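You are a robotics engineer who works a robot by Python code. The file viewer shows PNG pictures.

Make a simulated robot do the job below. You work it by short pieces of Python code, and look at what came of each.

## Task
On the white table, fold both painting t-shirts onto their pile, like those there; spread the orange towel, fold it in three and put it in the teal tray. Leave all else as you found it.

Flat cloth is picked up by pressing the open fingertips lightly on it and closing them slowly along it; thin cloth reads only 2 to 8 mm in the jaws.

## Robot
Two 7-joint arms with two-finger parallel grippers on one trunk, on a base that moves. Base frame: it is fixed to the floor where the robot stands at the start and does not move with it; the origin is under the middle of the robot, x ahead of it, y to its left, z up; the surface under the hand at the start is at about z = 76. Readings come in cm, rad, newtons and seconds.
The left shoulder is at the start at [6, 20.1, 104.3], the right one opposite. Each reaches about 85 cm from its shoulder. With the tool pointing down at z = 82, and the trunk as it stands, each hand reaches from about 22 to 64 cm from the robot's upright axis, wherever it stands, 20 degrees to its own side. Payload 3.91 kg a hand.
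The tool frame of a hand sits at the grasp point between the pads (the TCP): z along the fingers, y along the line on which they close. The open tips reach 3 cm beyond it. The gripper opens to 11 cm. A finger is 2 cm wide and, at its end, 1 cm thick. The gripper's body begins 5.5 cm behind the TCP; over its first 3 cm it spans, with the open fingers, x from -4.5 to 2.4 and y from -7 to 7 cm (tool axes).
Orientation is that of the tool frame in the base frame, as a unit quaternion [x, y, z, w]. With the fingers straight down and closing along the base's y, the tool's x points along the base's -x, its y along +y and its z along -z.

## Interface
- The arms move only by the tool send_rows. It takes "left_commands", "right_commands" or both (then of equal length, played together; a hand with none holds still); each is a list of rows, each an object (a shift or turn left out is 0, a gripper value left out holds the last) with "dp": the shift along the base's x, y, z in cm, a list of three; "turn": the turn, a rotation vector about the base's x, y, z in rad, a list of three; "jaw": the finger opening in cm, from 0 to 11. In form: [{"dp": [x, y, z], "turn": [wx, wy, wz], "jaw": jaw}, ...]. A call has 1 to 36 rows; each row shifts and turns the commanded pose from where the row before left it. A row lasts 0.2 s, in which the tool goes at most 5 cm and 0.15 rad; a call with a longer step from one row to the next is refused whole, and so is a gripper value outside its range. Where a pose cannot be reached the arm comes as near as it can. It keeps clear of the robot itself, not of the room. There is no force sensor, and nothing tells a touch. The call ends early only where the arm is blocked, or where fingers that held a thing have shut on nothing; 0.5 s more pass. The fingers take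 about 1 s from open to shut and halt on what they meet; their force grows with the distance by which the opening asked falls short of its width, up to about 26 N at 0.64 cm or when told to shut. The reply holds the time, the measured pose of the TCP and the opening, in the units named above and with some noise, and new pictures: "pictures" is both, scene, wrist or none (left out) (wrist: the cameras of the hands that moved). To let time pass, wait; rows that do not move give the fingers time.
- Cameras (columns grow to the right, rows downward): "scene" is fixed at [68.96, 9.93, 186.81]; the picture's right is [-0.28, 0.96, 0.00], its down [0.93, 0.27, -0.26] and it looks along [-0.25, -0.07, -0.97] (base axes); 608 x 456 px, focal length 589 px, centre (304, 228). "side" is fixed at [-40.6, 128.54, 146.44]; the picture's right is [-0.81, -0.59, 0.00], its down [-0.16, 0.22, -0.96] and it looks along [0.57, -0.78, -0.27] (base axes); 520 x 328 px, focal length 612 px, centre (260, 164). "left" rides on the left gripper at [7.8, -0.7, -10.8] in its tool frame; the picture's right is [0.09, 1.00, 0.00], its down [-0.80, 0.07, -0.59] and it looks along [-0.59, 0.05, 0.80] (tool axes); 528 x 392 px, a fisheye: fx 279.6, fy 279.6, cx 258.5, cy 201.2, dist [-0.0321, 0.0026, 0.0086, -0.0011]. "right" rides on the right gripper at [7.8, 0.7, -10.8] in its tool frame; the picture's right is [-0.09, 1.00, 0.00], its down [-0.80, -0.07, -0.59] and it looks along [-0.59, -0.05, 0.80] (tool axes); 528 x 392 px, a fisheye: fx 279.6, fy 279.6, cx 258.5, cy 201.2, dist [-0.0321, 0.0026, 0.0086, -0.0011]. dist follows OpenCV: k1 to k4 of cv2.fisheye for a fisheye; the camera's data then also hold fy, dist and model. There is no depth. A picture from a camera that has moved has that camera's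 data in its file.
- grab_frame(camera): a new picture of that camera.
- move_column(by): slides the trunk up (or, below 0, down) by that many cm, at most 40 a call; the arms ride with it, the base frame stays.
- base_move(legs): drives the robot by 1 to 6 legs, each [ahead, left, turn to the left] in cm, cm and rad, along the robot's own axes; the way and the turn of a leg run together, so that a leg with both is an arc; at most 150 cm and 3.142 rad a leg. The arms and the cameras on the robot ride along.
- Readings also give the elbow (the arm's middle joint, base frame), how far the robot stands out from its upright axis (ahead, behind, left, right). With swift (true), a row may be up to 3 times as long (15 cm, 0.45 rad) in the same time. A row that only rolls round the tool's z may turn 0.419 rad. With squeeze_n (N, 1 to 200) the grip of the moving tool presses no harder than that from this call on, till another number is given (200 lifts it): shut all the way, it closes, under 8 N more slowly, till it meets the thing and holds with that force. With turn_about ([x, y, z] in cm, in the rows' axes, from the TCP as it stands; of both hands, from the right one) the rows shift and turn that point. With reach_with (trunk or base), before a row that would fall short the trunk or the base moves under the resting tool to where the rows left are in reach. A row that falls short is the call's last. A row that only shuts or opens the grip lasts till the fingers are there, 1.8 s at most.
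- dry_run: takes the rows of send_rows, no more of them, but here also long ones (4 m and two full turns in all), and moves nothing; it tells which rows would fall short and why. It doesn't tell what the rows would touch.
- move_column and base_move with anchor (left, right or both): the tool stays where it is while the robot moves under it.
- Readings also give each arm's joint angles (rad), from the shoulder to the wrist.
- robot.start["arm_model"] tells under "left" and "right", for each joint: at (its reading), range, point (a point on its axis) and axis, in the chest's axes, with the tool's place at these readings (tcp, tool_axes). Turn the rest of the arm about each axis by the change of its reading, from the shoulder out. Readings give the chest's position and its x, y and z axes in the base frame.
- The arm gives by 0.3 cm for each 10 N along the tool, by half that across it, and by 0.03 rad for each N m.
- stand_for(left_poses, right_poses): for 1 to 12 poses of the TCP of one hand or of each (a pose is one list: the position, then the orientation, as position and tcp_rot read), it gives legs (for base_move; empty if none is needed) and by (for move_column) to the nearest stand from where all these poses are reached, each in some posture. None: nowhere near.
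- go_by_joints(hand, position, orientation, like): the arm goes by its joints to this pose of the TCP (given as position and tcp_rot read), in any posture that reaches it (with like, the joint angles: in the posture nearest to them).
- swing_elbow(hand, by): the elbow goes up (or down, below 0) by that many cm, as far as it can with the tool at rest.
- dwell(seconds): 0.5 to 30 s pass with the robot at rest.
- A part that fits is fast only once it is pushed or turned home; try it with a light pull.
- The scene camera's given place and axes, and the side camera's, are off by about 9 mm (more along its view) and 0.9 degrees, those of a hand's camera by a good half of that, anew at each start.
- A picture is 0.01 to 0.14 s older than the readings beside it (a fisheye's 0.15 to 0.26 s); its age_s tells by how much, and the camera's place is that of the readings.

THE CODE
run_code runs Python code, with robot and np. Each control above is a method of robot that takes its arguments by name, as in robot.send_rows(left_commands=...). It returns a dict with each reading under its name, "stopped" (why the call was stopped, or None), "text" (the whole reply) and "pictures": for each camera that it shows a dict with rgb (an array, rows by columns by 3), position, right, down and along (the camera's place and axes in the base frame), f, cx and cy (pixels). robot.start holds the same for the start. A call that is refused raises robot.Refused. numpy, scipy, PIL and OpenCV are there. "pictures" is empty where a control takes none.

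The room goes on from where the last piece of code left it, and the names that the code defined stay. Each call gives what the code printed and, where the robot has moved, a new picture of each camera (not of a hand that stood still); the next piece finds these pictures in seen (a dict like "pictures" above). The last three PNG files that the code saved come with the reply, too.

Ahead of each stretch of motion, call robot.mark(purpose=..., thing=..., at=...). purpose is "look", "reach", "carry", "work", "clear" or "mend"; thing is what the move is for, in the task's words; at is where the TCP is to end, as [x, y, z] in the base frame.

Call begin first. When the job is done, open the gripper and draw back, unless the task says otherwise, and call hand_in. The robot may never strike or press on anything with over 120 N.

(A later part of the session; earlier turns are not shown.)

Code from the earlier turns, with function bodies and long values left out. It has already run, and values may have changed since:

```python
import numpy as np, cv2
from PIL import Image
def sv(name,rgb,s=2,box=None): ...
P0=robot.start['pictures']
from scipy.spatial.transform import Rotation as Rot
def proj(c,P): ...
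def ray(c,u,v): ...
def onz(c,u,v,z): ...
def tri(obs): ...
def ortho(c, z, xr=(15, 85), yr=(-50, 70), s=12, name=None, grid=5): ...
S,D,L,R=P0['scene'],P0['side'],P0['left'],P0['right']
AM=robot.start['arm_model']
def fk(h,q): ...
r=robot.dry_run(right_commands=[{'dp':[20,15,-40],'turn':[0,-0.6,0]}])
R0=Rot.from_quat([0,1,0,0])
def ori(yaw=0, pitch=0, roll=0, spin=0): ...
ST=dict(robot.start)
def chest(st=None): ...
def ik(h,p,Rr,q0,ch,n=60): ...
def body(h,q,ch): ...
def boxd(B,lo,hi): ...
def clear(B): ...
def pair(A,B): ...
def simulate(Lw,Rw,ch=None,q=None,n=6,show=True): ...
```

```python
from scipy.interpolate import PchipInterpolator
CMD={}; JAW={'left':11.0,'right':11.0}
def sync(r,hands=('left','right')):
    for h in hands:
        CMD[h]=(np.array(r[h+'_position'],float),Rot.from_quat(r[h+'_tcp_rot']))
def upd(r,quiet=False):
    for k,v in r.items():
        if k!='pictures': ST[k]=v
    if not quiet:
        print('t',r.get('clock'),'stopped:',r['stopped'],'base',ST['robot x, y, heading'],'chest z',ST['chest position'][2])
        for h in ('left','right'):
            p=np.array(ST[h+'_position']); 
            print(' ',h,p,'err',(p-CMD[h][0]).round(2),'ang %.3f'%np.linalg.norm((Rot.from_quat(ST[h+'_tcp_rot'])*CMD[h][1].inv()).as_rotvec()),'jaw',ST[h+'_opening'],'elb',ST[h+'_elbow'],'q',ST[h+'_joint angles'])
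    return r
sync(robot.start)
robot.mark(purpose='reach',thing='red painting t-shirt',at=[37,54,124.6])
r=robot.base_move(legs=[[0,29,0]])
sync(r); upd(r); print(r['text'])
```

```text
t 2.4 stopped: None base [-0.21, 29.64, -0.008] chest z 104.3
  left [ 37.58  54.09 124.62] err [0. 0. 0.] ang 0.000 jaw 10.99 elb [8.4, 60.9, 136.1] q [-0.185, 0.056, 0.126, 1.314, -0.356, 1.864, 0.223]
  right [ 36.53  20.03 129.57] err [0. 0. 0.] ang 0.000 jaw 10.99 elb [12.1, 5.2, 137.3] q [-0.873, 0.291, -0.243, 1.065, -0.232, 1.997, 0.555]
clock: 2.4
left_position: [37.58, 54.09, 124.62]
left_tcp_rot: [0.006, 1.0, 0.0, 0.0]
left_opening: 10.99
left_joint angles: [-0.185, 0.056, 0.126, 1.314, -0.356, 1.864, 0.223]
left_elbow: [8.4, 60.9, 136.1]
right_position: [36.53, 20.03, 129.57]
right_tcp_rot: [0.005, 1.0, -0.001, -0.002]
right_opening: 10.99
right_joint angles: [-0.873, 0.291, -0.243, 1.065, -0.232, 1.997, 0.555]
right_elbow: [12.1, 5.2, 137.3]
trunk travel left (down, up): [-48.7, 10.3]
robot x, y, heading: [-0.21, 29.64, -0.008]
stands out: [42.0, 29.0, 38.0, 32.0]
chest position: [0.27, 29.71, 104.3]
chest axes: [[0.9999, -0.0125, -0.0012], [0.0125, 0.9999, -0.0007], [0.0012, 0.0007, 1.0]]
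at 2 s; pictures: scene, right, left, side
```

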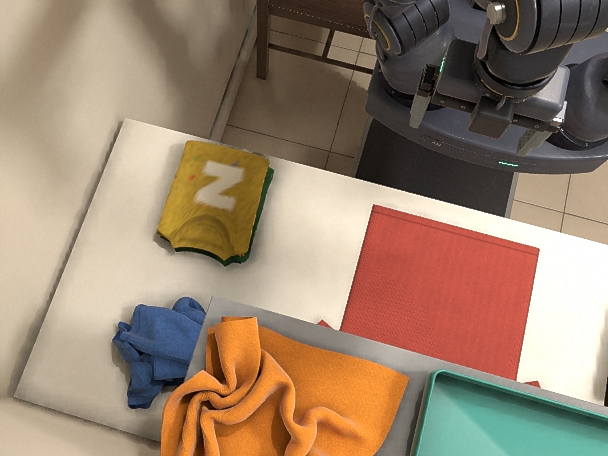

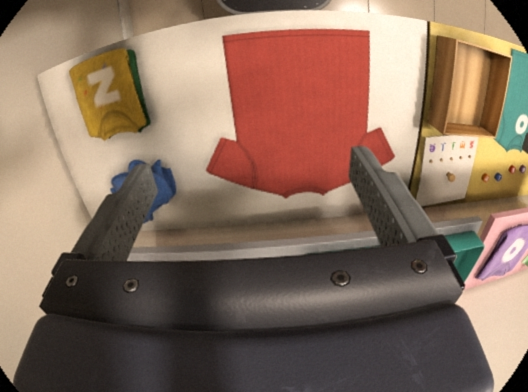

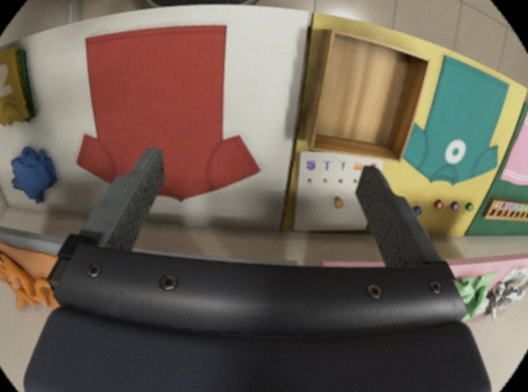

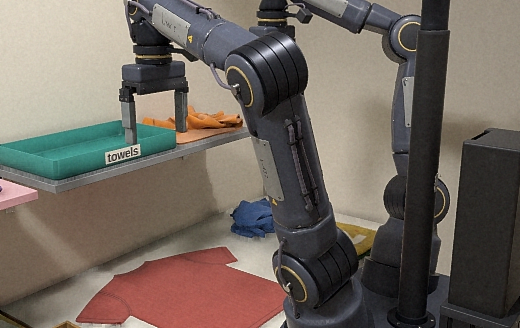

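```python
def tcp_at(x,y,z,Rr):
    # TCP such that the fingertip's lowest edge is at (x,y,z)
    M=Rr.as_matrix(); off=3*M[:,2]
    k=np.clip(-M[2,0]/0.15,-1,1)
    off=off+k*1.0*M[:,0]
    return np.array([x,y,z],float)-off
def W(x,y,z,Rr,jaw=None): return (tcp_at(x,y,z,Rr),Rr,jaw)
def plan(Lw=None,Rw=None,v=3.5,w=0.12,ease=True,nmin=1):
    ws={h:x for h,x in (('left',Lw),('right',Rw)) if x}
    n=len(next(iter(ws.values())))
    P={};RV={};J={}
    for h,x in ws.items():
        P[h]=np.array([CMD[h][0]]+[a[0] for a in x],float)
        RV[h]=[CMD[h][1]]+[a[1] for a in x]
        j=[JAW[h]]
        for a in x: j.append(a[2] if len(a)>2 and a[2] is not None else j[-1])
        J[h]=np.array(j,float)
    vs=np.broadcast_to(v,(n,))
    dt=[]
    for k in range(n):
        d=0.5
        for h in ws:
            d=max(d,np.linalg.norm(P[h][k+1]-P[h][k])/vs[k],(RV[h][k+1]*RV[h][k].inv()).magnitude()/w,abs(J[h][k+1]-J[h][k])/2.2)
        dt.append(d)
    T=np.r_[0,np.cumsum(dt)]
    N=max(nmin,int(np.ceil(T[-1]+(1.5 if ease else 0))))
    while True:
        sp=np.ones(N)
        if ease and N>=4: sp[0]=sp[-1]=0.4; sp[1]=sp[-2]=0.8
        ts=np.cumsum(sp)/sp.sum()*T[-1]
        out={};ok=True;fin={}
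        for h in ws:
            ps=PchipInterpolator(T,P[h])(ts) if n>1 else P[h][0]+np.outer(ts/T[-1],P[h][1]-P[h][0])
            rs=[]
            for t in ts:
                k=min(np.searchsorted(T,t,side='right')-1,n-1); s=(t-T[k])/(T[k+1]-T[k])
                rs.append(Rot.from_rotvec((RV[h][k+1]*RV[h][k].inv()).as_rotvec()*s)*RV[h][k])
            js=np.interp(ts,T,J[h]); rows=[]; p,rr=CMD[h]; jl=JAW[h]
            for a,b,c in zip(ps,rs,js):
                dp=a-p; tv=(b*rr.inv()).as_rotvec()
                if np.linalg.norm(dp)>4.9 or np.linalg.norm(tv)>0.147: ok=False
                row={'dp':dp.tolist(),'turn':tv.tolist()}
                if abs(c-jl)>1e-6: row['jaw']=float(np.clip(c,0,11)); jl=c
                rows.append(row); p,rr=a,b
            out[h]=rows; fin[h]=(ps,rs,js)
        if ok: return out,fin
        N+=1
def check(fin,show=True):
    ch=chest(); q={h:np.array(ST[h+'_joint angles']) for h in ('left','right')}; mn={}
    N=len(next(iter(fin.values()))[0])
    for i in range(N):
        Bs={}
        for h in q:
            if h in fin:
                q[h],e=ik(h,fin[h][0][i],fin[h][1][i],q[h],ch); mn[h[0]+'_ikerr']=max(mn.get(h[0]+'_ikerr',0),round(e,1))
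            Bs[h]=body(h,q[h],ch)
            for a,b in clear(Bs[h]).items(): mn[h[0]+a]=min(mn.get(h[0]+a,99),b)
        mn['pair']=min(mn.get('pair',99),pair(Bs['left'],Bs['right']))
    if show: print('rows',N,{a:float(b) for a,b in mn.items() if b<10})
    return mn
LAST={}
def go(Lw=None,Rw=None,v=3.5,w=0.12,ease=True,nmin=1,dry=False,pictures=None,quiet=False,force=False,**kw):
    rows,fin=plan(Lw,Rw,v,w,ease,nmin)
    N=len(next(iter(rows.values())))
    mn=check(fin,show=not quiet)
    if dry:
        print('dry:',robot.dry_run(**{h+'_commands':x[:36] for h,x in rows.items()})['text']); return
    if not force:
        assert min(mn['lshelf'],mn['rshelf'],mn['lwall'],mn['rwall'])>0.5,mn
    for i in range(0,N,36):
        a={h+'_commands':x[i:i+36] for h,x in rows.items()}
        if pictures: a['pictures']=pictures
        r=robot.send_rows(**a,**kw); e=min(i+36,N)-1
        for h in fin: CMD[h]=(fin[h][0][e],fin[h][1][e]); JAW[h]=float(fin[h][2][e])
        upd(r,quiet and not r['stopped']); LAST['r']=r
        if r['stopped']:
            print(r['text']); sync(r,list(fin)); raise RuntimeError('stopped: '+str(r['stopped']))
    return r
def now():
    B={h:body(h,ST[h+'_joint angles'],chest()) for h in ('left','right')}
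    print({h:clear(B[h]) for h in B},'pair',pair(B['left'],B['right']))
P1={k:dict(v) for k,v in seen.items()}
oL=ori(pitch=33,yaw=-20)
Lw=[W(46,36,102,ori(pitch=18,yaw=-10),7),W(61,9,85,oL,3.6)]
Rw=[W(33,15,103,ori(),7),W(31.8,15.5,86,ori(),3.6)]
go(Lw,Rw,dry=True)
robot.mark(purpose='reach',thing='red painting t-shirt: right sleeve and hem corner',at=list(Lw[-1][0]))
go(Lw,Rw); now()
```

```text
rows 20 {'l_ikerr': 0.0, 'lshelf': 5.0, 'r_ikerr': 0.0, 'pair': 3.9}
dry: every row is in reach
rows 20 {'l_ikerr': 0.0, 'lshelf': 5.0, 'r_ikerr': 0.0, 'pair': 3.9}
t 7.5 stopped: None base [-0.21, 29.65, -0.008] chest z 104.27
  left [60.11  9.25 88.17] err [-0.14 -0.02  0.11] ang 0.004 jaw 3.7 elb [32.2, 34.7, 120.1] q [-0.637, 1.278, 0.065, 1.035, -0.88, 0.639, 0.883]
  right [31.7  15.45 89.06] err [-0.1  -0.05  0.06] ang 0.007 jaw 3.7 elb [17.3, 6.7, 136.0] q [-0.637, 0.433, -0.389, 2.295, -0.337, 0.562, 0.562]
{'left': {'shelf': np.float64(5.2), 'table': np.float64(15.1), 'wall': np.float64(44.7)}, 'right': {'shelf': np.float64(23.3), 'table': np.float64(17.6), 'wall': np.float64(43.2)}} pair 4.0
at 7 s; pictures: scene, right, left, side
```

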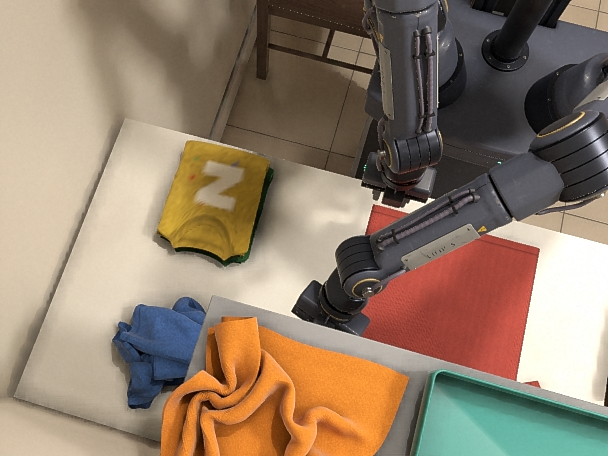

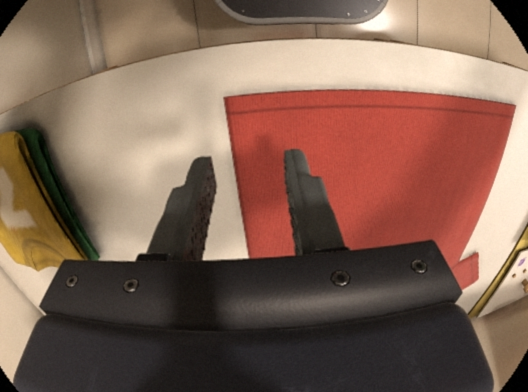

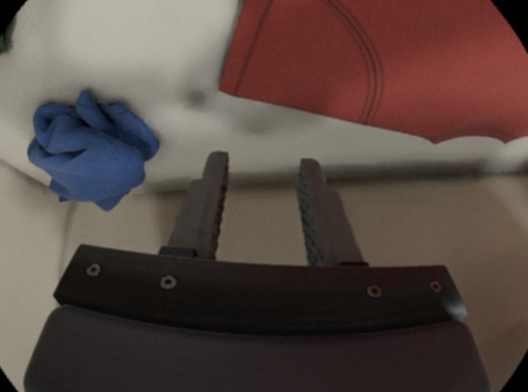

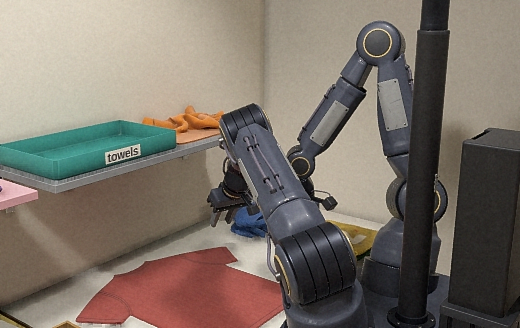

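```python
from scipy.optimize import least_squares
P2={k:dict(v) for k,v in seen.items()}
def redcont(c):
    im=c['rgb'].astype(np.float32); up=cv2.resize(im,None,fx=3,fy=3,interpolation=cv2.INTER_CUBIC)
    up=cv2.GaussianBlur(up,(0,0),1.5)
    r_,g,b=up[...,0],up[...,1],up[...,2]
    m=((g/(r_+1))<0.68)&((b/(g+1))>0.66)&(r_>35)
    m=cv2.morphologyEx(m.astype(np.uint8),cv2.MORPH_OPEN,np.ones((5,5),np.uint8))
    cs,_=cv2.findContours(m,cv2.RETR_EXTERNAL,cv2.CHAIN_APPROX_NONE)
    cs=[x for x in cs if cv2.contourArea(x)>3000]
    pts=np.concatenate([x[:,0,:] for x in cs])[::9]
    return (pts+0.5)/3
def rays(c,uv):
    x=(uv[:,0]-c['cx'])/c['f']; y=(uv[:,1]-c['cy'])/c['f']
    if c.get('model')=='fisheye':
        td=np.hypot(x,y); k=c['dist']; th=td.copy()
        for _ in range(20): th=td/(1+k[0]*th**2+k[1]*th**4+k[2]*th**6+k[3]*th**8)
        s=np.sin(th)/np.maximum(td,1e-9); return np.stack([x*s,y*s,np.cos(th)],1)
    d=np.stack([x,y,np.ones_like(x)],1); return d/np.linalg.norm(d,axis=1)[:,None]
CAL={k:np.zeros(6) for k in ('left','right','scene','side')}
def cal(c,name,e=None):
    e=CAL[name] if e is None else e
    M=np.stack([c['right'],c['down'],c['along']],1); c=dict(c)
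    c['position']=c['position']+M@e[:3]; M=M@Rot.from_rotvec(e[3:]).as_matrix()
    c['right'],c['down'],c['along']=M.T; return c
views=[('left',P0['left']),('right',P0['right']),('scene',P0['scene']),('side',P0['side']),('left',P1['left']),('right',P1['right']),('left',P2['left']),('right',P2['right'])]
VR=[rays(c,redcont(c)) for n,c in views]
def poly(s):
    x0,yc,a,hw,xa,xb,yb,xt,yt,xn,yn=s
    half=[(0,hw),(xa,hw),(xb,yb),(xt,yt),(xn,yn)]
    p=np.array(half+[(x,-y) for x,y in half[::-1]])
    return p@np.array([[np.cos(a),np.sin(a)],[-np.sin(a),np.cos(a)]])+[x0,yc]
def pdist(p,Pg):
    A=Pg;B=np.roll(Pg,-1,0); d=B-A
    t=np.clip(((p[:,None]-A)*d).sum(2)/(d*d).sum(1),0,1)
    v=p[:,None]-A-t[...,None]*d; D_=np.linalg.norm(v,axis=2); k=D_.argmin(1); i=np.arange(len(p))
    sg=np.sign(v[i,k,0]*d[k,1]-v[i,k,1]*d[k,0])
    return D_[i,k]*sg,k
names=['left','right','scene','side']
def res(x,sel=None,raw=False):
    Pg=poly(x[:11]); z=x[11]; out=[];ks=[]
    for i,((n,c),d) in enumerate(zip(views,VR)):
        j=names.index(n); cc=cal(c,n,x[12+6*j:18+6*j]); M=np.stack([cc['right'],cc['down'],cc['along']],1)
        dw=d@M.T; t=(z-cc['position'][2])/dw[:,2]; p=cc['position'][:2]+dw[:,:2]*t[:,None]
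        e,k=pdist(p,Pg); ks.append(k)
        if raw: out.append(e)
        else: out.append(((e/(t/cc['f'])+x[36+j])[sel[i]])/3.0)
    if raw: return out,ks
    pr=[x[12+6*j:18+6*j]/(np.r_[.3,.3,.3,.005,.005,.005]*(1 if j<2 else 1.8)) for j in range(4)]
    return np.concatenate(out+pr+[x[36:40]/1.0])
x=np.r_[30.2,30,0,16.7,26.5,25.2,20.5,34,26,45.3,5.5,75.8,np.zeros(28)]
for th in (2.2,1.0,0.6,0.4):
    e,ks=res(x,raw=True); sel=[(abs(a)<th)&(k!=4) for a,k in zip(e,ks)]
    s=least_squares(res,x,args=(sel,),loss='soft_l1',x_scale=np.r_[1,1,.02,np.ones(9),np.tile([.3,.3,.3,.005,.005,.005],4),np.ones(4)]); x=s.x
e,ks=res(x,raw=True)
print(x[:12].round(2)); print(x[12:36].reshape(4,6).round(4),x[36:].round(2))
print([(int(q.sum()),len(q),round(float(np.std(a[q])),2)) for a,q in zip(e,sel)])
print('sd z',np.sqrt(np.linalg.inv(s.jac.T@s.jac)[11,11]))
print(poly(x[:11]).round(1))
for j,n in enumerate(names): CAL[n]=x[12+6*j:18+6*j].copy()
XFIT=x.copy()
```

```text
[30.03 29.65  0.   16.57 26.68 25.71 21.11 34.26 26.41 49.26 -4.27 76.52]
[[-2.843e-01 -5.290e-02 -1.606e-01  2.300e-03 -9.600e-03 -2.000e-03]
 [ 2.598e-01  1.129e-01  4.103e-01  8.400e-03  4.300e-03  2.100e-03]
 [ 1.200e-02 -2.533e-01 -5.710e-02  1.510e-02  1.600e-03  3.200e-03]
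 [-2.390e-02 -4.930e-02 -1.227e-01 -2.000e-04 -6.000e-04 -7.100e-03]] [-0.25 -0.16 -0.39 -0.35]
[(187, 221, 0.13), (147, 189, 0.15), (142, 199, 0.04), (108, 165, 0.15), (170, 226, 0.12), (172, 221, 0.11), (137, 261, 0.16), (221, 359, 0.06)]
sd z 0.2294821472841913
[[30.  46.2]
 [56.7 46.2]
 [55.7 50.8]
 [64.3 56.1]
 [79.3 25.4]
 [79.3 34. ]
 [64.3  3.3]
 [55.8  8.6]
 [56.7 13.1]
 [30.1 13.1]]
at 7 s; pictures: none, as the robot has not moved
```

```python
r=robot.grab_frame(camera='left'); print(r.keys())
def meas(n=5):
    rs=[robot.grab_frame(camera='side') for _ in range(n)]
    if 'left_position' not in rs[0]: return None
    return {h:(np.mean([r[h+'_position'] for r in rs],0),Rot.from_quat([r[h+'_tcp_rot'] for r in rs]).mean(),np.std([r[h+'_position'] for r in rs],0),np.mean([r[h+'_opening'] for r in rs])) for h in ('left','right')}
m=meas(); print(m)
if m:
    for h in m: CMD[h]=(m[h][0],m[h][1])
else: sync(ST)
robot.mark(purpose='reach',thing='red painting t-shirt: right sleeve and hem corner',at=list(tcp_at(63.7,6.9,76.2,oL)))
go([W(63.7,6.9,78,oL),W(63.7,6.9,76.2,oL)],[W(31.4,15.8,78,ori()),W(31.4,15.8,76.2,ori())],v=[2.5,0.8]); now()
m=meas()
if m:
    for h in m: print(h,(m[h][0]-CMD[h][0]).round(2))
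```

```text
dict_keys(['stopped', 'text', 'taken', 'pictures'])
None
rows 7 {'l_ikerr': 0.0, 'lshelf': 5.3, 'ltable': 6.2, 'r_ikerr': 0.0, 'rtable': 7.7, 'pair': 4.2}
t 9.9 stopped: None base [-0.2, 29.65, -0.008] chest z 104.37
  left [62.95  7.15 79.32] err [-0.   -0.02  0.06] ang 0.007 jaw 3.4 elb [34.2, 31.8, 111.3] q [-0.592, 1.555, 0.08, 0.752, -0.906, 0.618, 0.852]
  right [31.34 15.73 79.27] err [-0.06 -0.07  0.07] ang 0.005 jaw 3.59 elb [26.9, 12.9, 130.6] q [-0.539, 0.808, -0.394, 2.307, -0.351, 0.166, 0.578]
{'left': {'shelf': np.float64(8.7), 'table': np.float64(6.3), 'wall': np.float64(42.7)}, 'right': {'shelf': np.float64(24.6), 'table': np.float64(7.8), 'wall': np.float64(46.0)}} pair 5.0
at 10 s; pictures: scene, right, left, side
```

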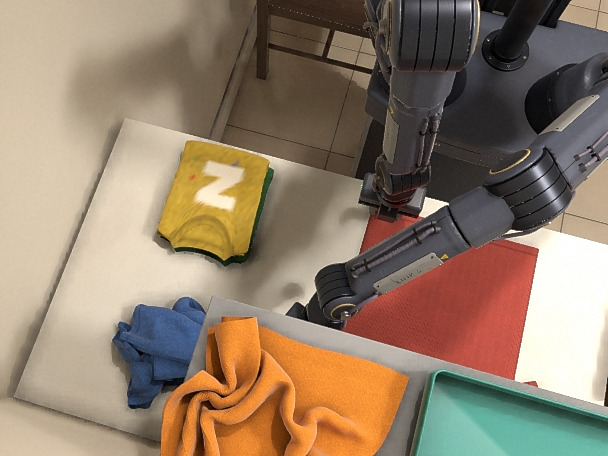

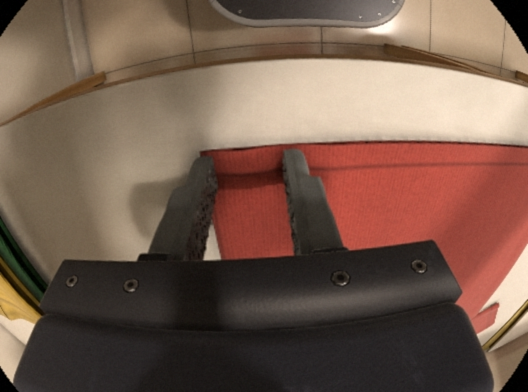

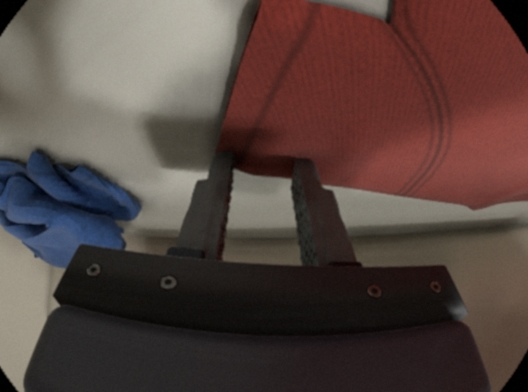

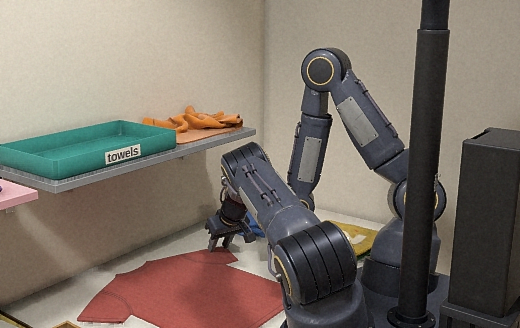

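```python
def zoom(names=('left','right'),box=(140,70,390,270),s=3.2,name='a.png'):
    ims=[np.array(Image.fromarray(seen[n]['rgb']).crop(box).resize((int((box[2]-box[0])*s),int((box[3]-box[1])*s)),Image.LANCZOS)) for n in names]
    Image.fromarray(np.hstack(ims)).save(name)
zoom()
```

```text
at 10 s; pictures: a.png
```

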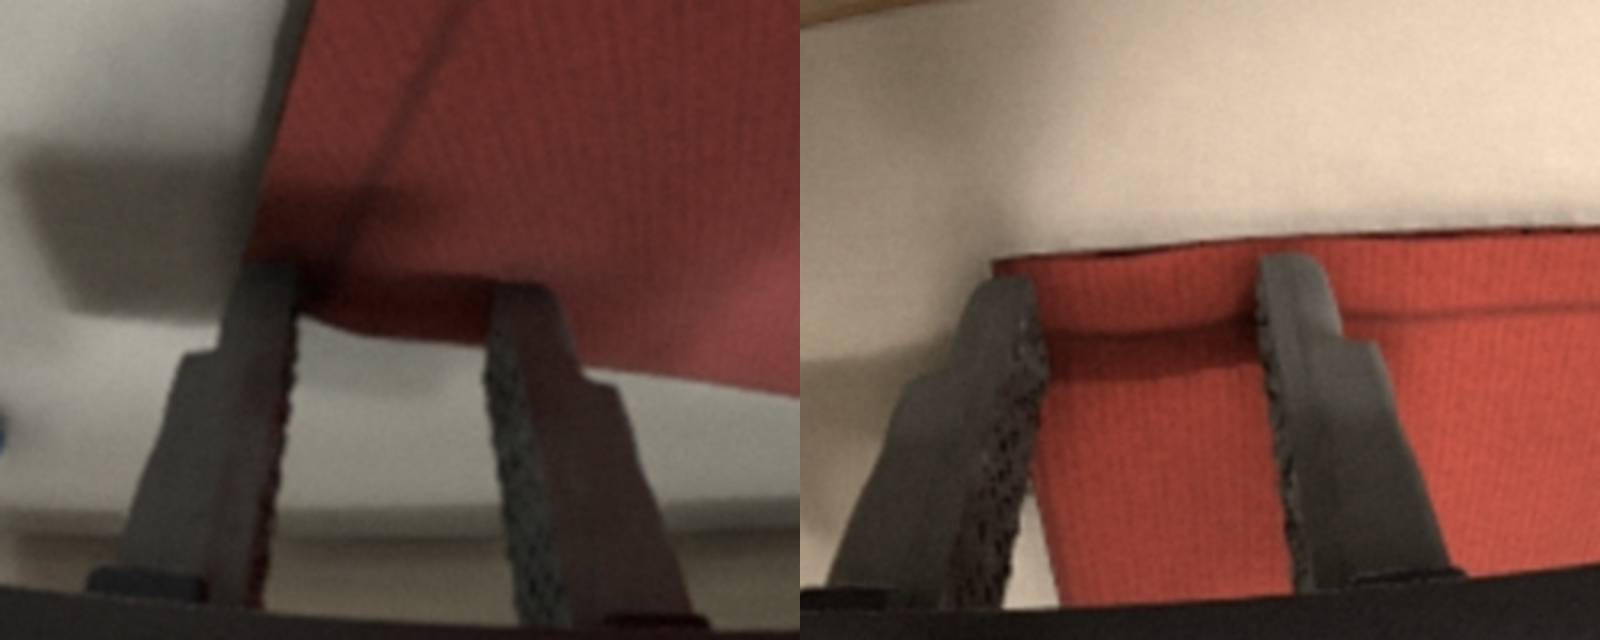

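```python
def jaws(l=None,r=None,step=0.6,dz=0.0,hold=2,quiet=False,**kw):
    tg={h:t for h,t in (('left',l),('right',r)) if t is not None}
    n=max(1,int(np.ceil(max(abs(t-JAW[h]) for h,t in tg.items())/step)))
    a={}
    for h,t in tg.items():
        rows=[{'jaw':float(j)} for j in np.linspace(JAW[h],t,n+1)[1:]]
        if dz:
            for q in rows: q['dp']=[0,0,dz/n]
        a[h+'_commands']=rows+[{'dp':[0,0,0]}]*hold
    res_=robot.send_rows(**a,**kw)
    for h,t in tg.items(): JAW[h]=t; CMD[h]=(CMD[h][0]+[0,0,dz],CMD[h][1])
    upd(res_,quiet); return res_
robot.mark(purpose='work',thing='red painting t-shirt: pinch right sleeve and hem corner',at=list(CMD['left'][0]))
jaws(0,0,dz=-0.06)
```

```text
t 13.7 stopped: None base [-0.21, 29.65, -0.008] chest z 104.37
  left [62.93  7.13 79.31] err [-0.02 -0.04  0.11] ang 0.007 jaw 0.32 elb [34.2, 31.8, 111.4] q [-0.592, 1.555, 0.079, 0.756, -0.908, 0.611, 0.852]
  right [31.32 15.77 79.26] err [-0.08 -0.03  0.12] ang 0.006 jaw 0.38 elb [26.9, 13.1, 130.6] q [-0.545, 0.81, -0.4, 2.307, -0.349, 0.161, 0.579]
at 14 s; pictures: scene, right, left, side
```

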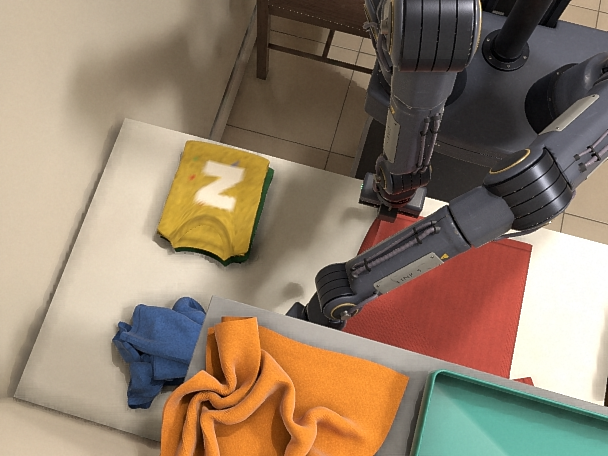

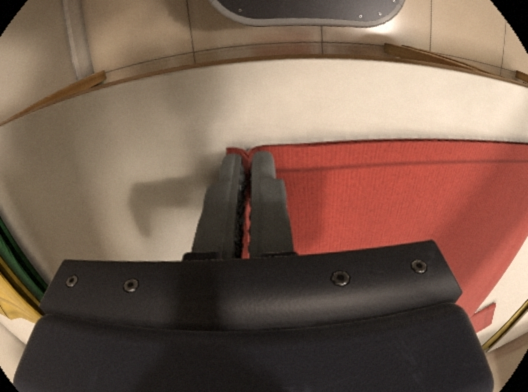

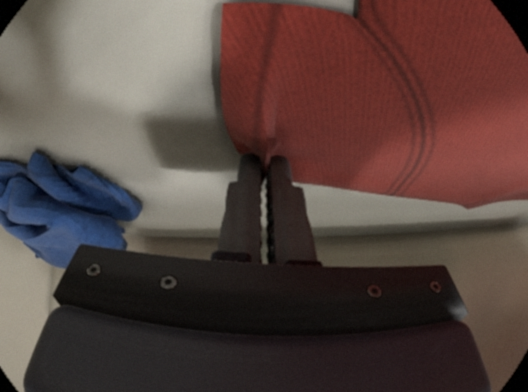

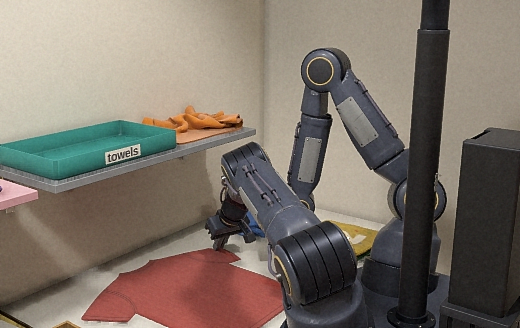

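```python
Lw=[W(63.7,9.5,81,ori(pitch=35,yaw=-17)),W(63.7,18.5,86.3,ori(pitch=37,yaw=-5,roll=-5)),W(63.7,27,82.5,ori(pitch=35,yaw=3,roll=-18)),W(63.7,30.2,77.8,ori(pitch=33,yaw=8,roll=-25))]
Rw=[W(31.4,16.4,78.3,ori()),W(31.4,18.5,80.3,ori(roll=-10)),W(31.4,20.8,79.3,ori(roll=-25)),W(31.4,21.6,77.5,ori(roll=-35))]
go(Lw,Rw,v=2.2,dry=True)
```

```text
rows 16 {'l_ikerr': 0.0, 'lshelf': 3.8, 'ltable': 5.6, 'r_ikerr': 0.0, 'rtable': 4.7, 'pair': 0.8}
dry: every row is in reach
at 14 s; pictures: scene, side
```

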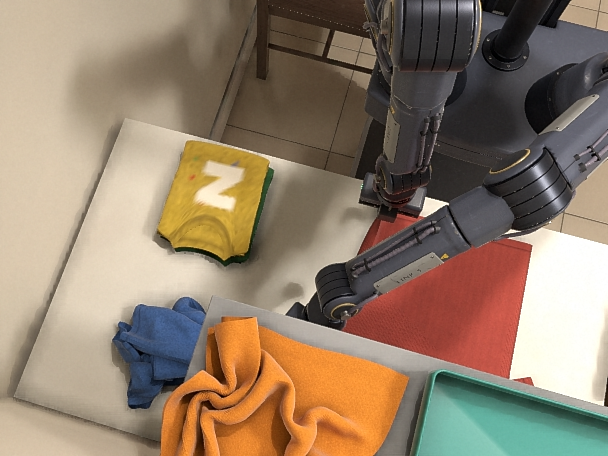

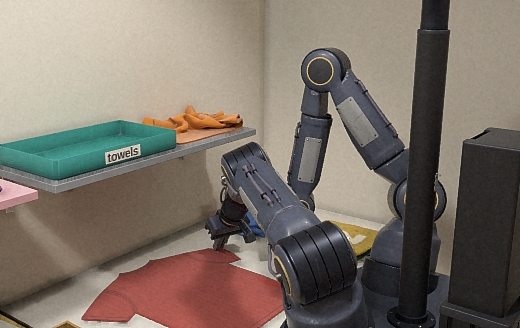

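```python
Lw=[W(63.7,9.5,81,ori(pitch=35,yaw=-17)),W(63.7,18.5,86.3,ori(pitch=37,yaw=-8,roll=-8)),W(63.7,27,82.5,ori(pitch=35,yaw=0,roll=-20)),W(63.7,30.2,77.8,ori(pitch=33,yaw=3,roll=-25))]
Rw=[W(31.4,16.4,78.3,ori()),W(31.4,18.5,80.3,ori(roll=-5)),W(31.4,20.8,79.3,ori(roll=-15)),W(31.4,21.6,77.6,ori(roll=-24))]
robot.mark(purpose='work',thing='red painting t-shirt: fold the right side in',at=list(Lw[-1][0]))
go(Lw,Rw,v=2.2); now()
```

```text
rows 16 {'l_ikerr': 0.0, 'lshelf': 3.7, 'ltable': 5.6, 'r_ikerr': 0.0, 'rtable': 6.7, 'pair': 5.1}
t 17.9 stopped: None base [-0.21, 29.65, -0.008] chest z 104.25
  left [62.88 31.45 80.59] err [ 0.04 -0.    0.02] ang 0.003 jaw 0.32 elb [34.7, 44.6, 122.0] q [-0.356, 1.11, -0.274, 1.531, -0.899, -0.136, 1.323]
  right [31.34 22.85 80.31] err [-0.06  0.03 -0.03] ang 0.008 jaw 0.38 elb [20.6, 28.0, 128.4] q [-1.059, 1.072, -0.471, 2.054, -0.267, 0.616, 0.946]
{'left': {'shelf': np.float64(8.8), 'table': np.float64(5.7), 'wall': np.float64(68.8)}, 'right': {'shelf': np.float64(24.9), 'table': np.float64(6.7), 'wall': np.float64(46.1)}} pair 7.2
at 18 s; pictures: scene, right, left, side
```

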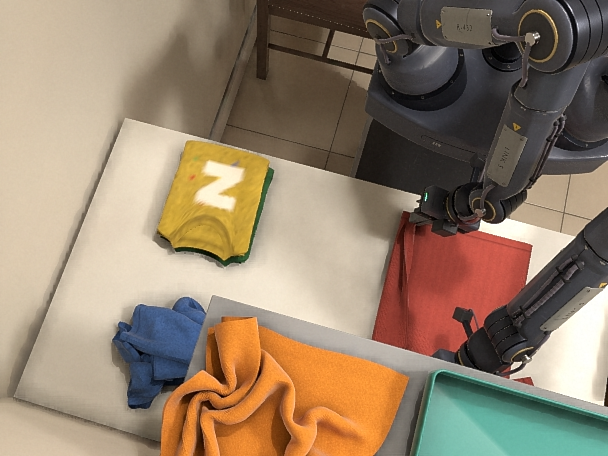

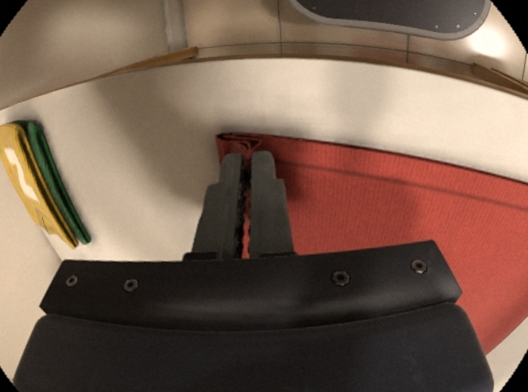

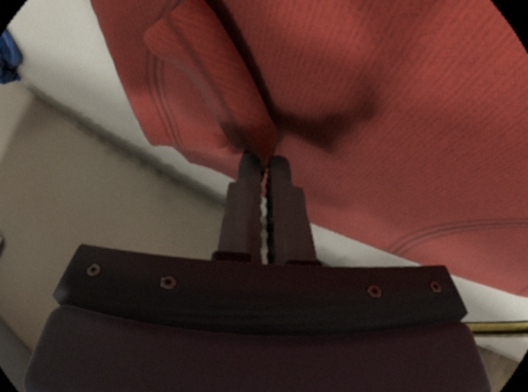

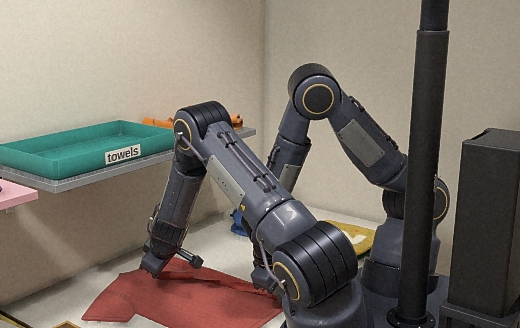

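```python
def top(n,name='a.png',z=76.4,xr=(20,82),yr=(-5,62),s=16,c=None):
    return ortho(cal(c or seen[n],n),z,xr,yr,s,name)
top('scene','a.png',xr=(22,60),yr=(5,55),s=24); zoom(name='b.png',box=(100,0,400,240),s=2.6)
sv('c.png',seen['side']['rgb'],5,(60,200,320,328))
```

```text
at 18 s; pictures: a.png, b.png, c.png
```

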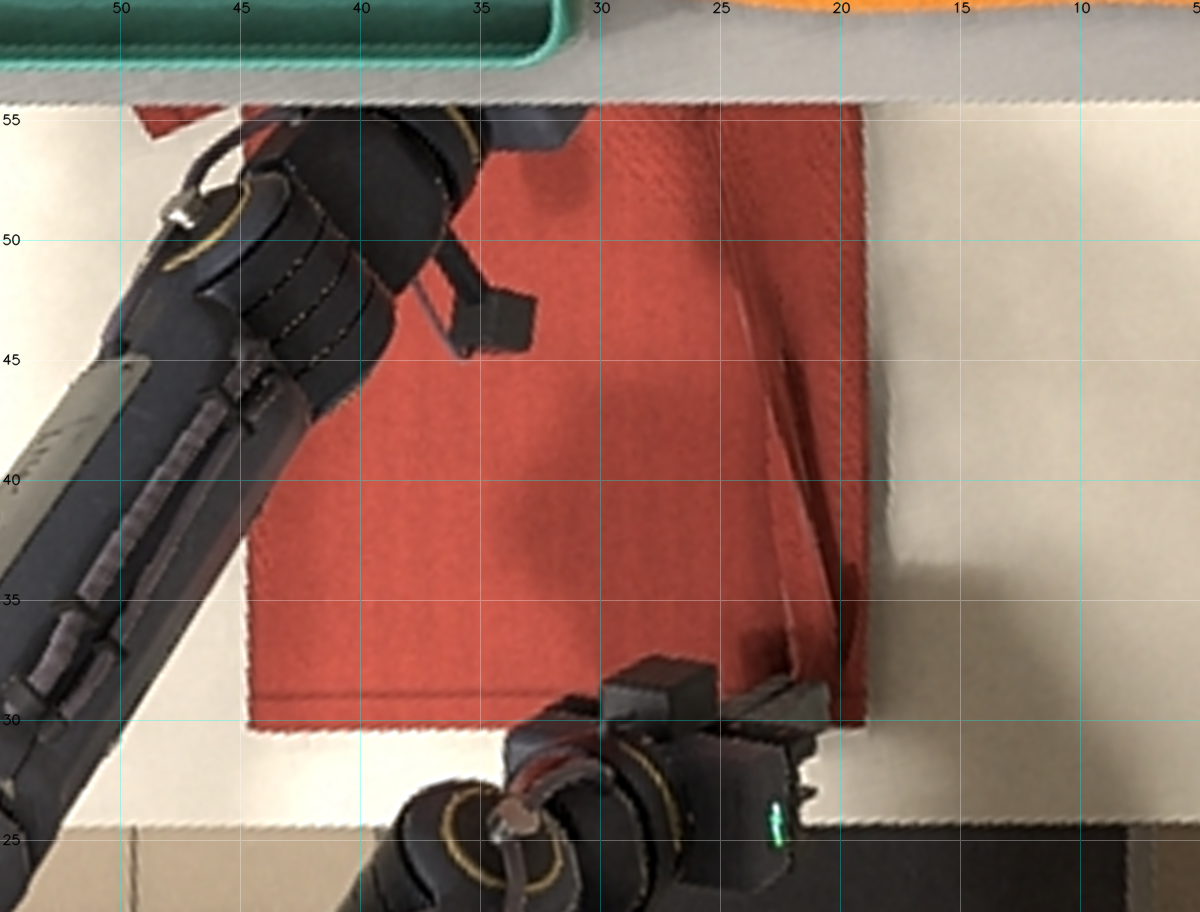

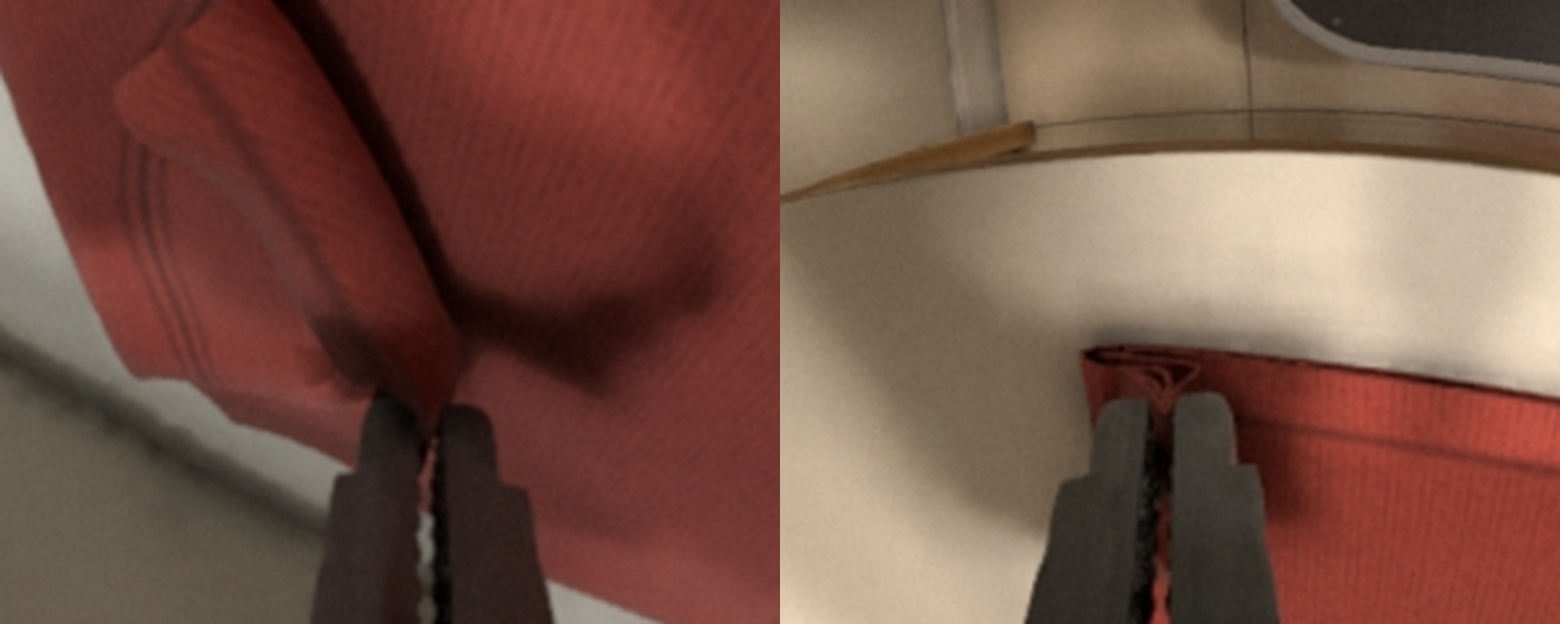

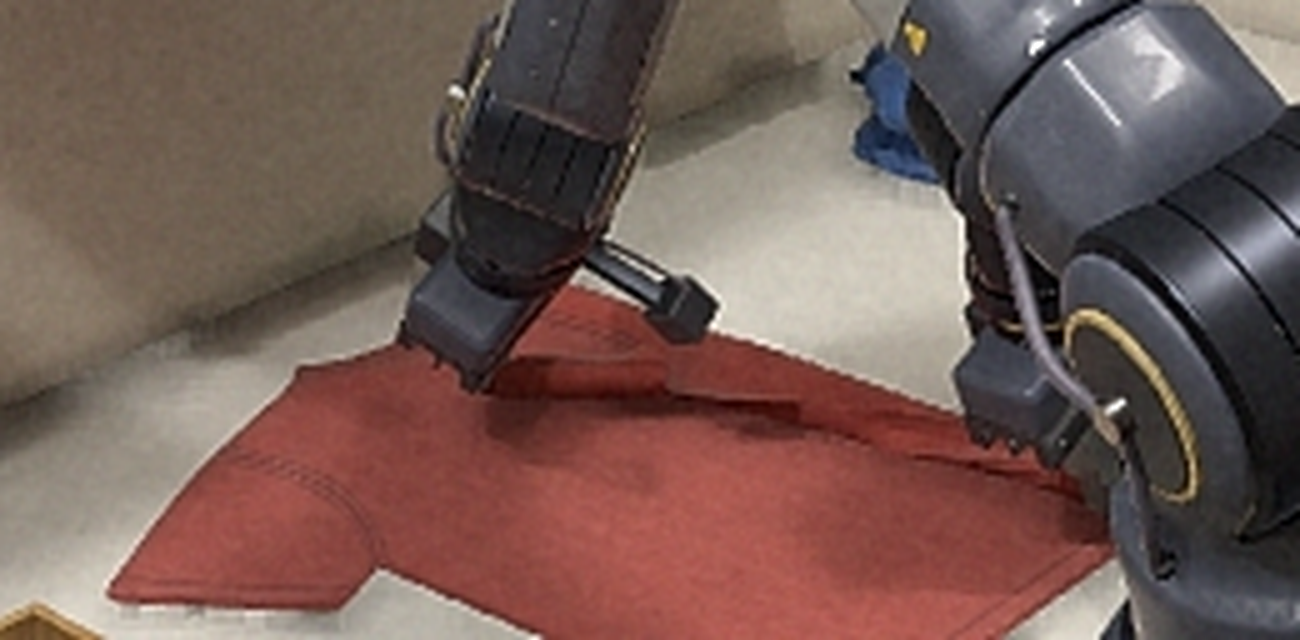

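```python
robot.mark(purpose='clear',thing='red painting t-shirt: let go of the right side',at=list(tcp_at(61,38,84,ori(pitch=33))))
jaws(2.4,2.4,step=0.8,hold=1,quiet=True)
Lw=[W(63.2,35.5,78.0,ori(pitch=33,yaw=3,roll=-15)),W(60,39,85,ori(pitch=30,yaw=5,roll=-5),3.4)]
Rw=[W(31.4,26.5,77.7,ori(roll=-12)),W(32,28,85,ori(roll=0),3.4)]
go(Lw,Rw,v=[1.2,2.5])
top('scene','a.png',xr=(22,60),yr=(5,55),s=24,c=robot.grab_frame(camera='scene')['pictures']['scene']);
```

```text
rows 9 {'l_ikerr': 0.0, 'lshelf': 5.4, 'ltable': 5.7, 'r_ikerr': 0.0, 'rtable': 6.8, 'pair': 7.5}
t 31.0 stopped: None base [-0.21, 29.65, -0.008] chest z 104.25
  left [59.36 39.18 88.07] err [ 0.02 -0.03 -0.02] ang 0.004 jaw 3.27 elb [29.8, 49.3, 128.7] q [-0.349, 0.827, -0.185, 1.672, -0.969, 0.325, 1.166]
  right [32.01 28.   87.99] err [ 0.01  0.   -0.01] ang 0.009 jaw 3.38 elb [19.5, 15.8, 134.5] q [-0.885, 0.686, -0.293, 2.107, -0.173, 0.592, 0.768]
at 31 s; pictures: scene, right, left, side, a.png
```

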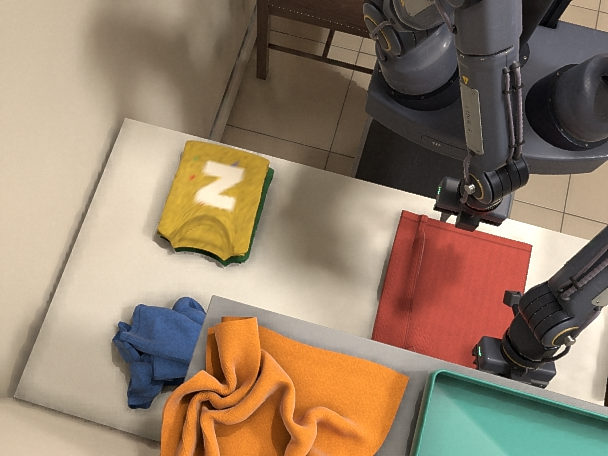

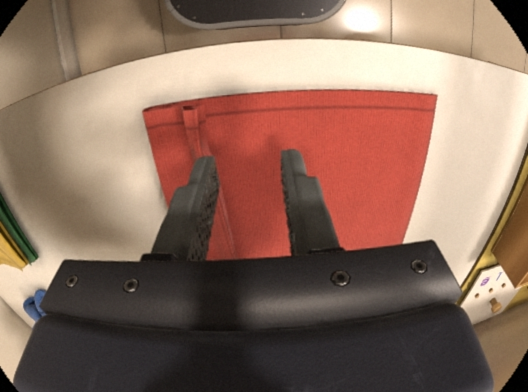

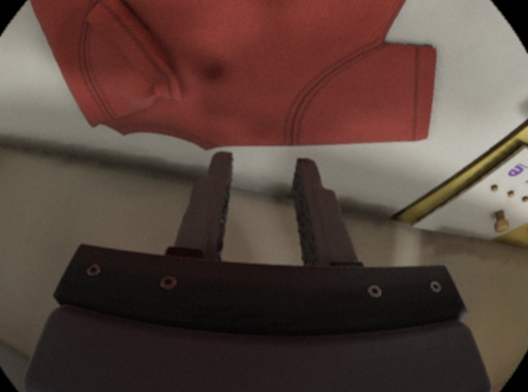

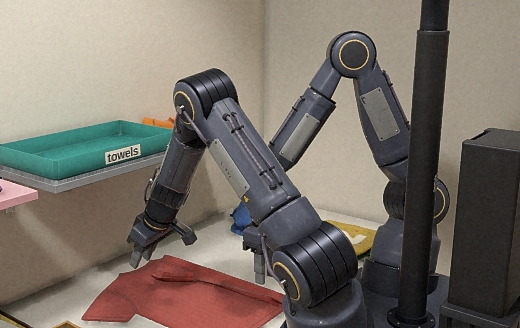

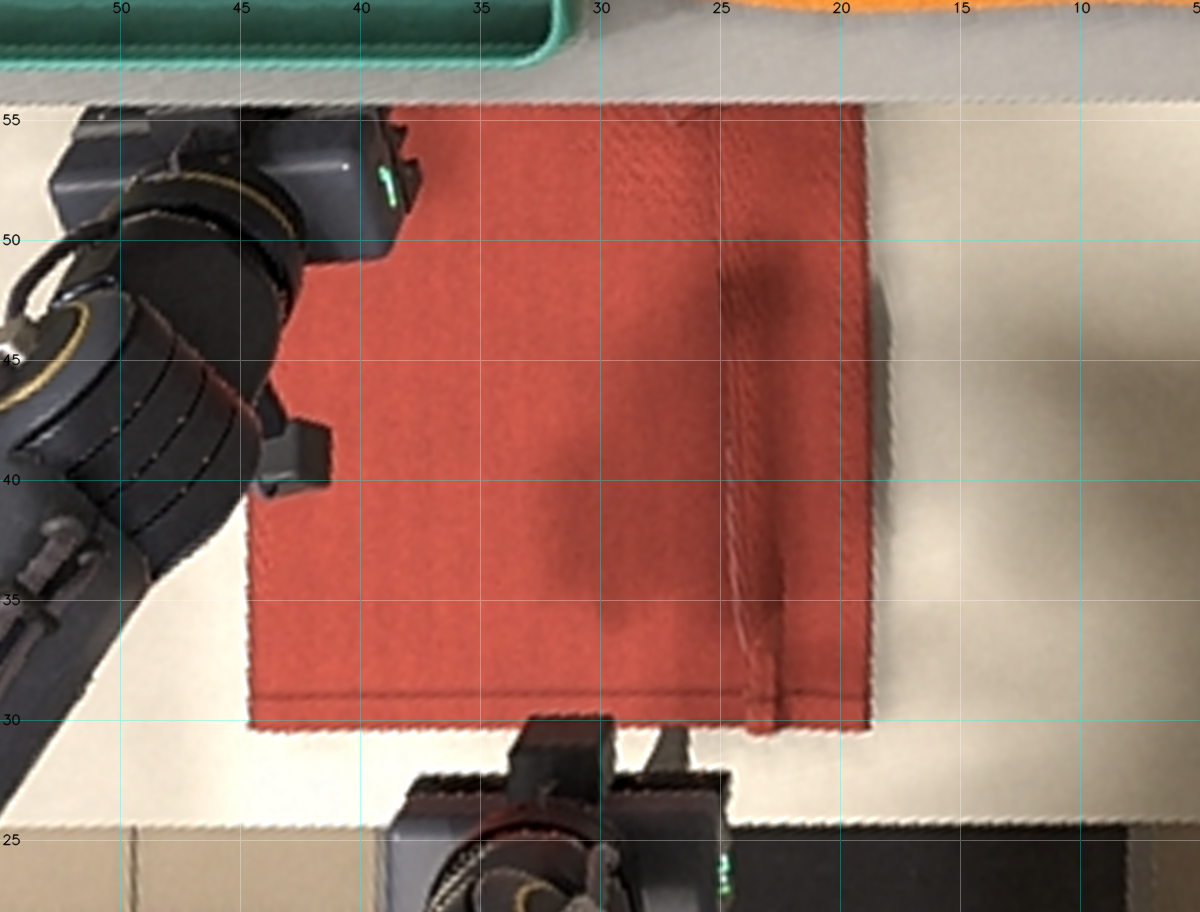

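```python
top('left','a.png',xr=(48,80),yr=(12,60),s=28); top('right','b.png',xr=(24,52),yr=(12,50),s=32)
sv('c.png',seen['side']['rgb'],5,(60,200,320,328))
```

```text
at 31 s; pictures: a.png, b.png, c.png
```

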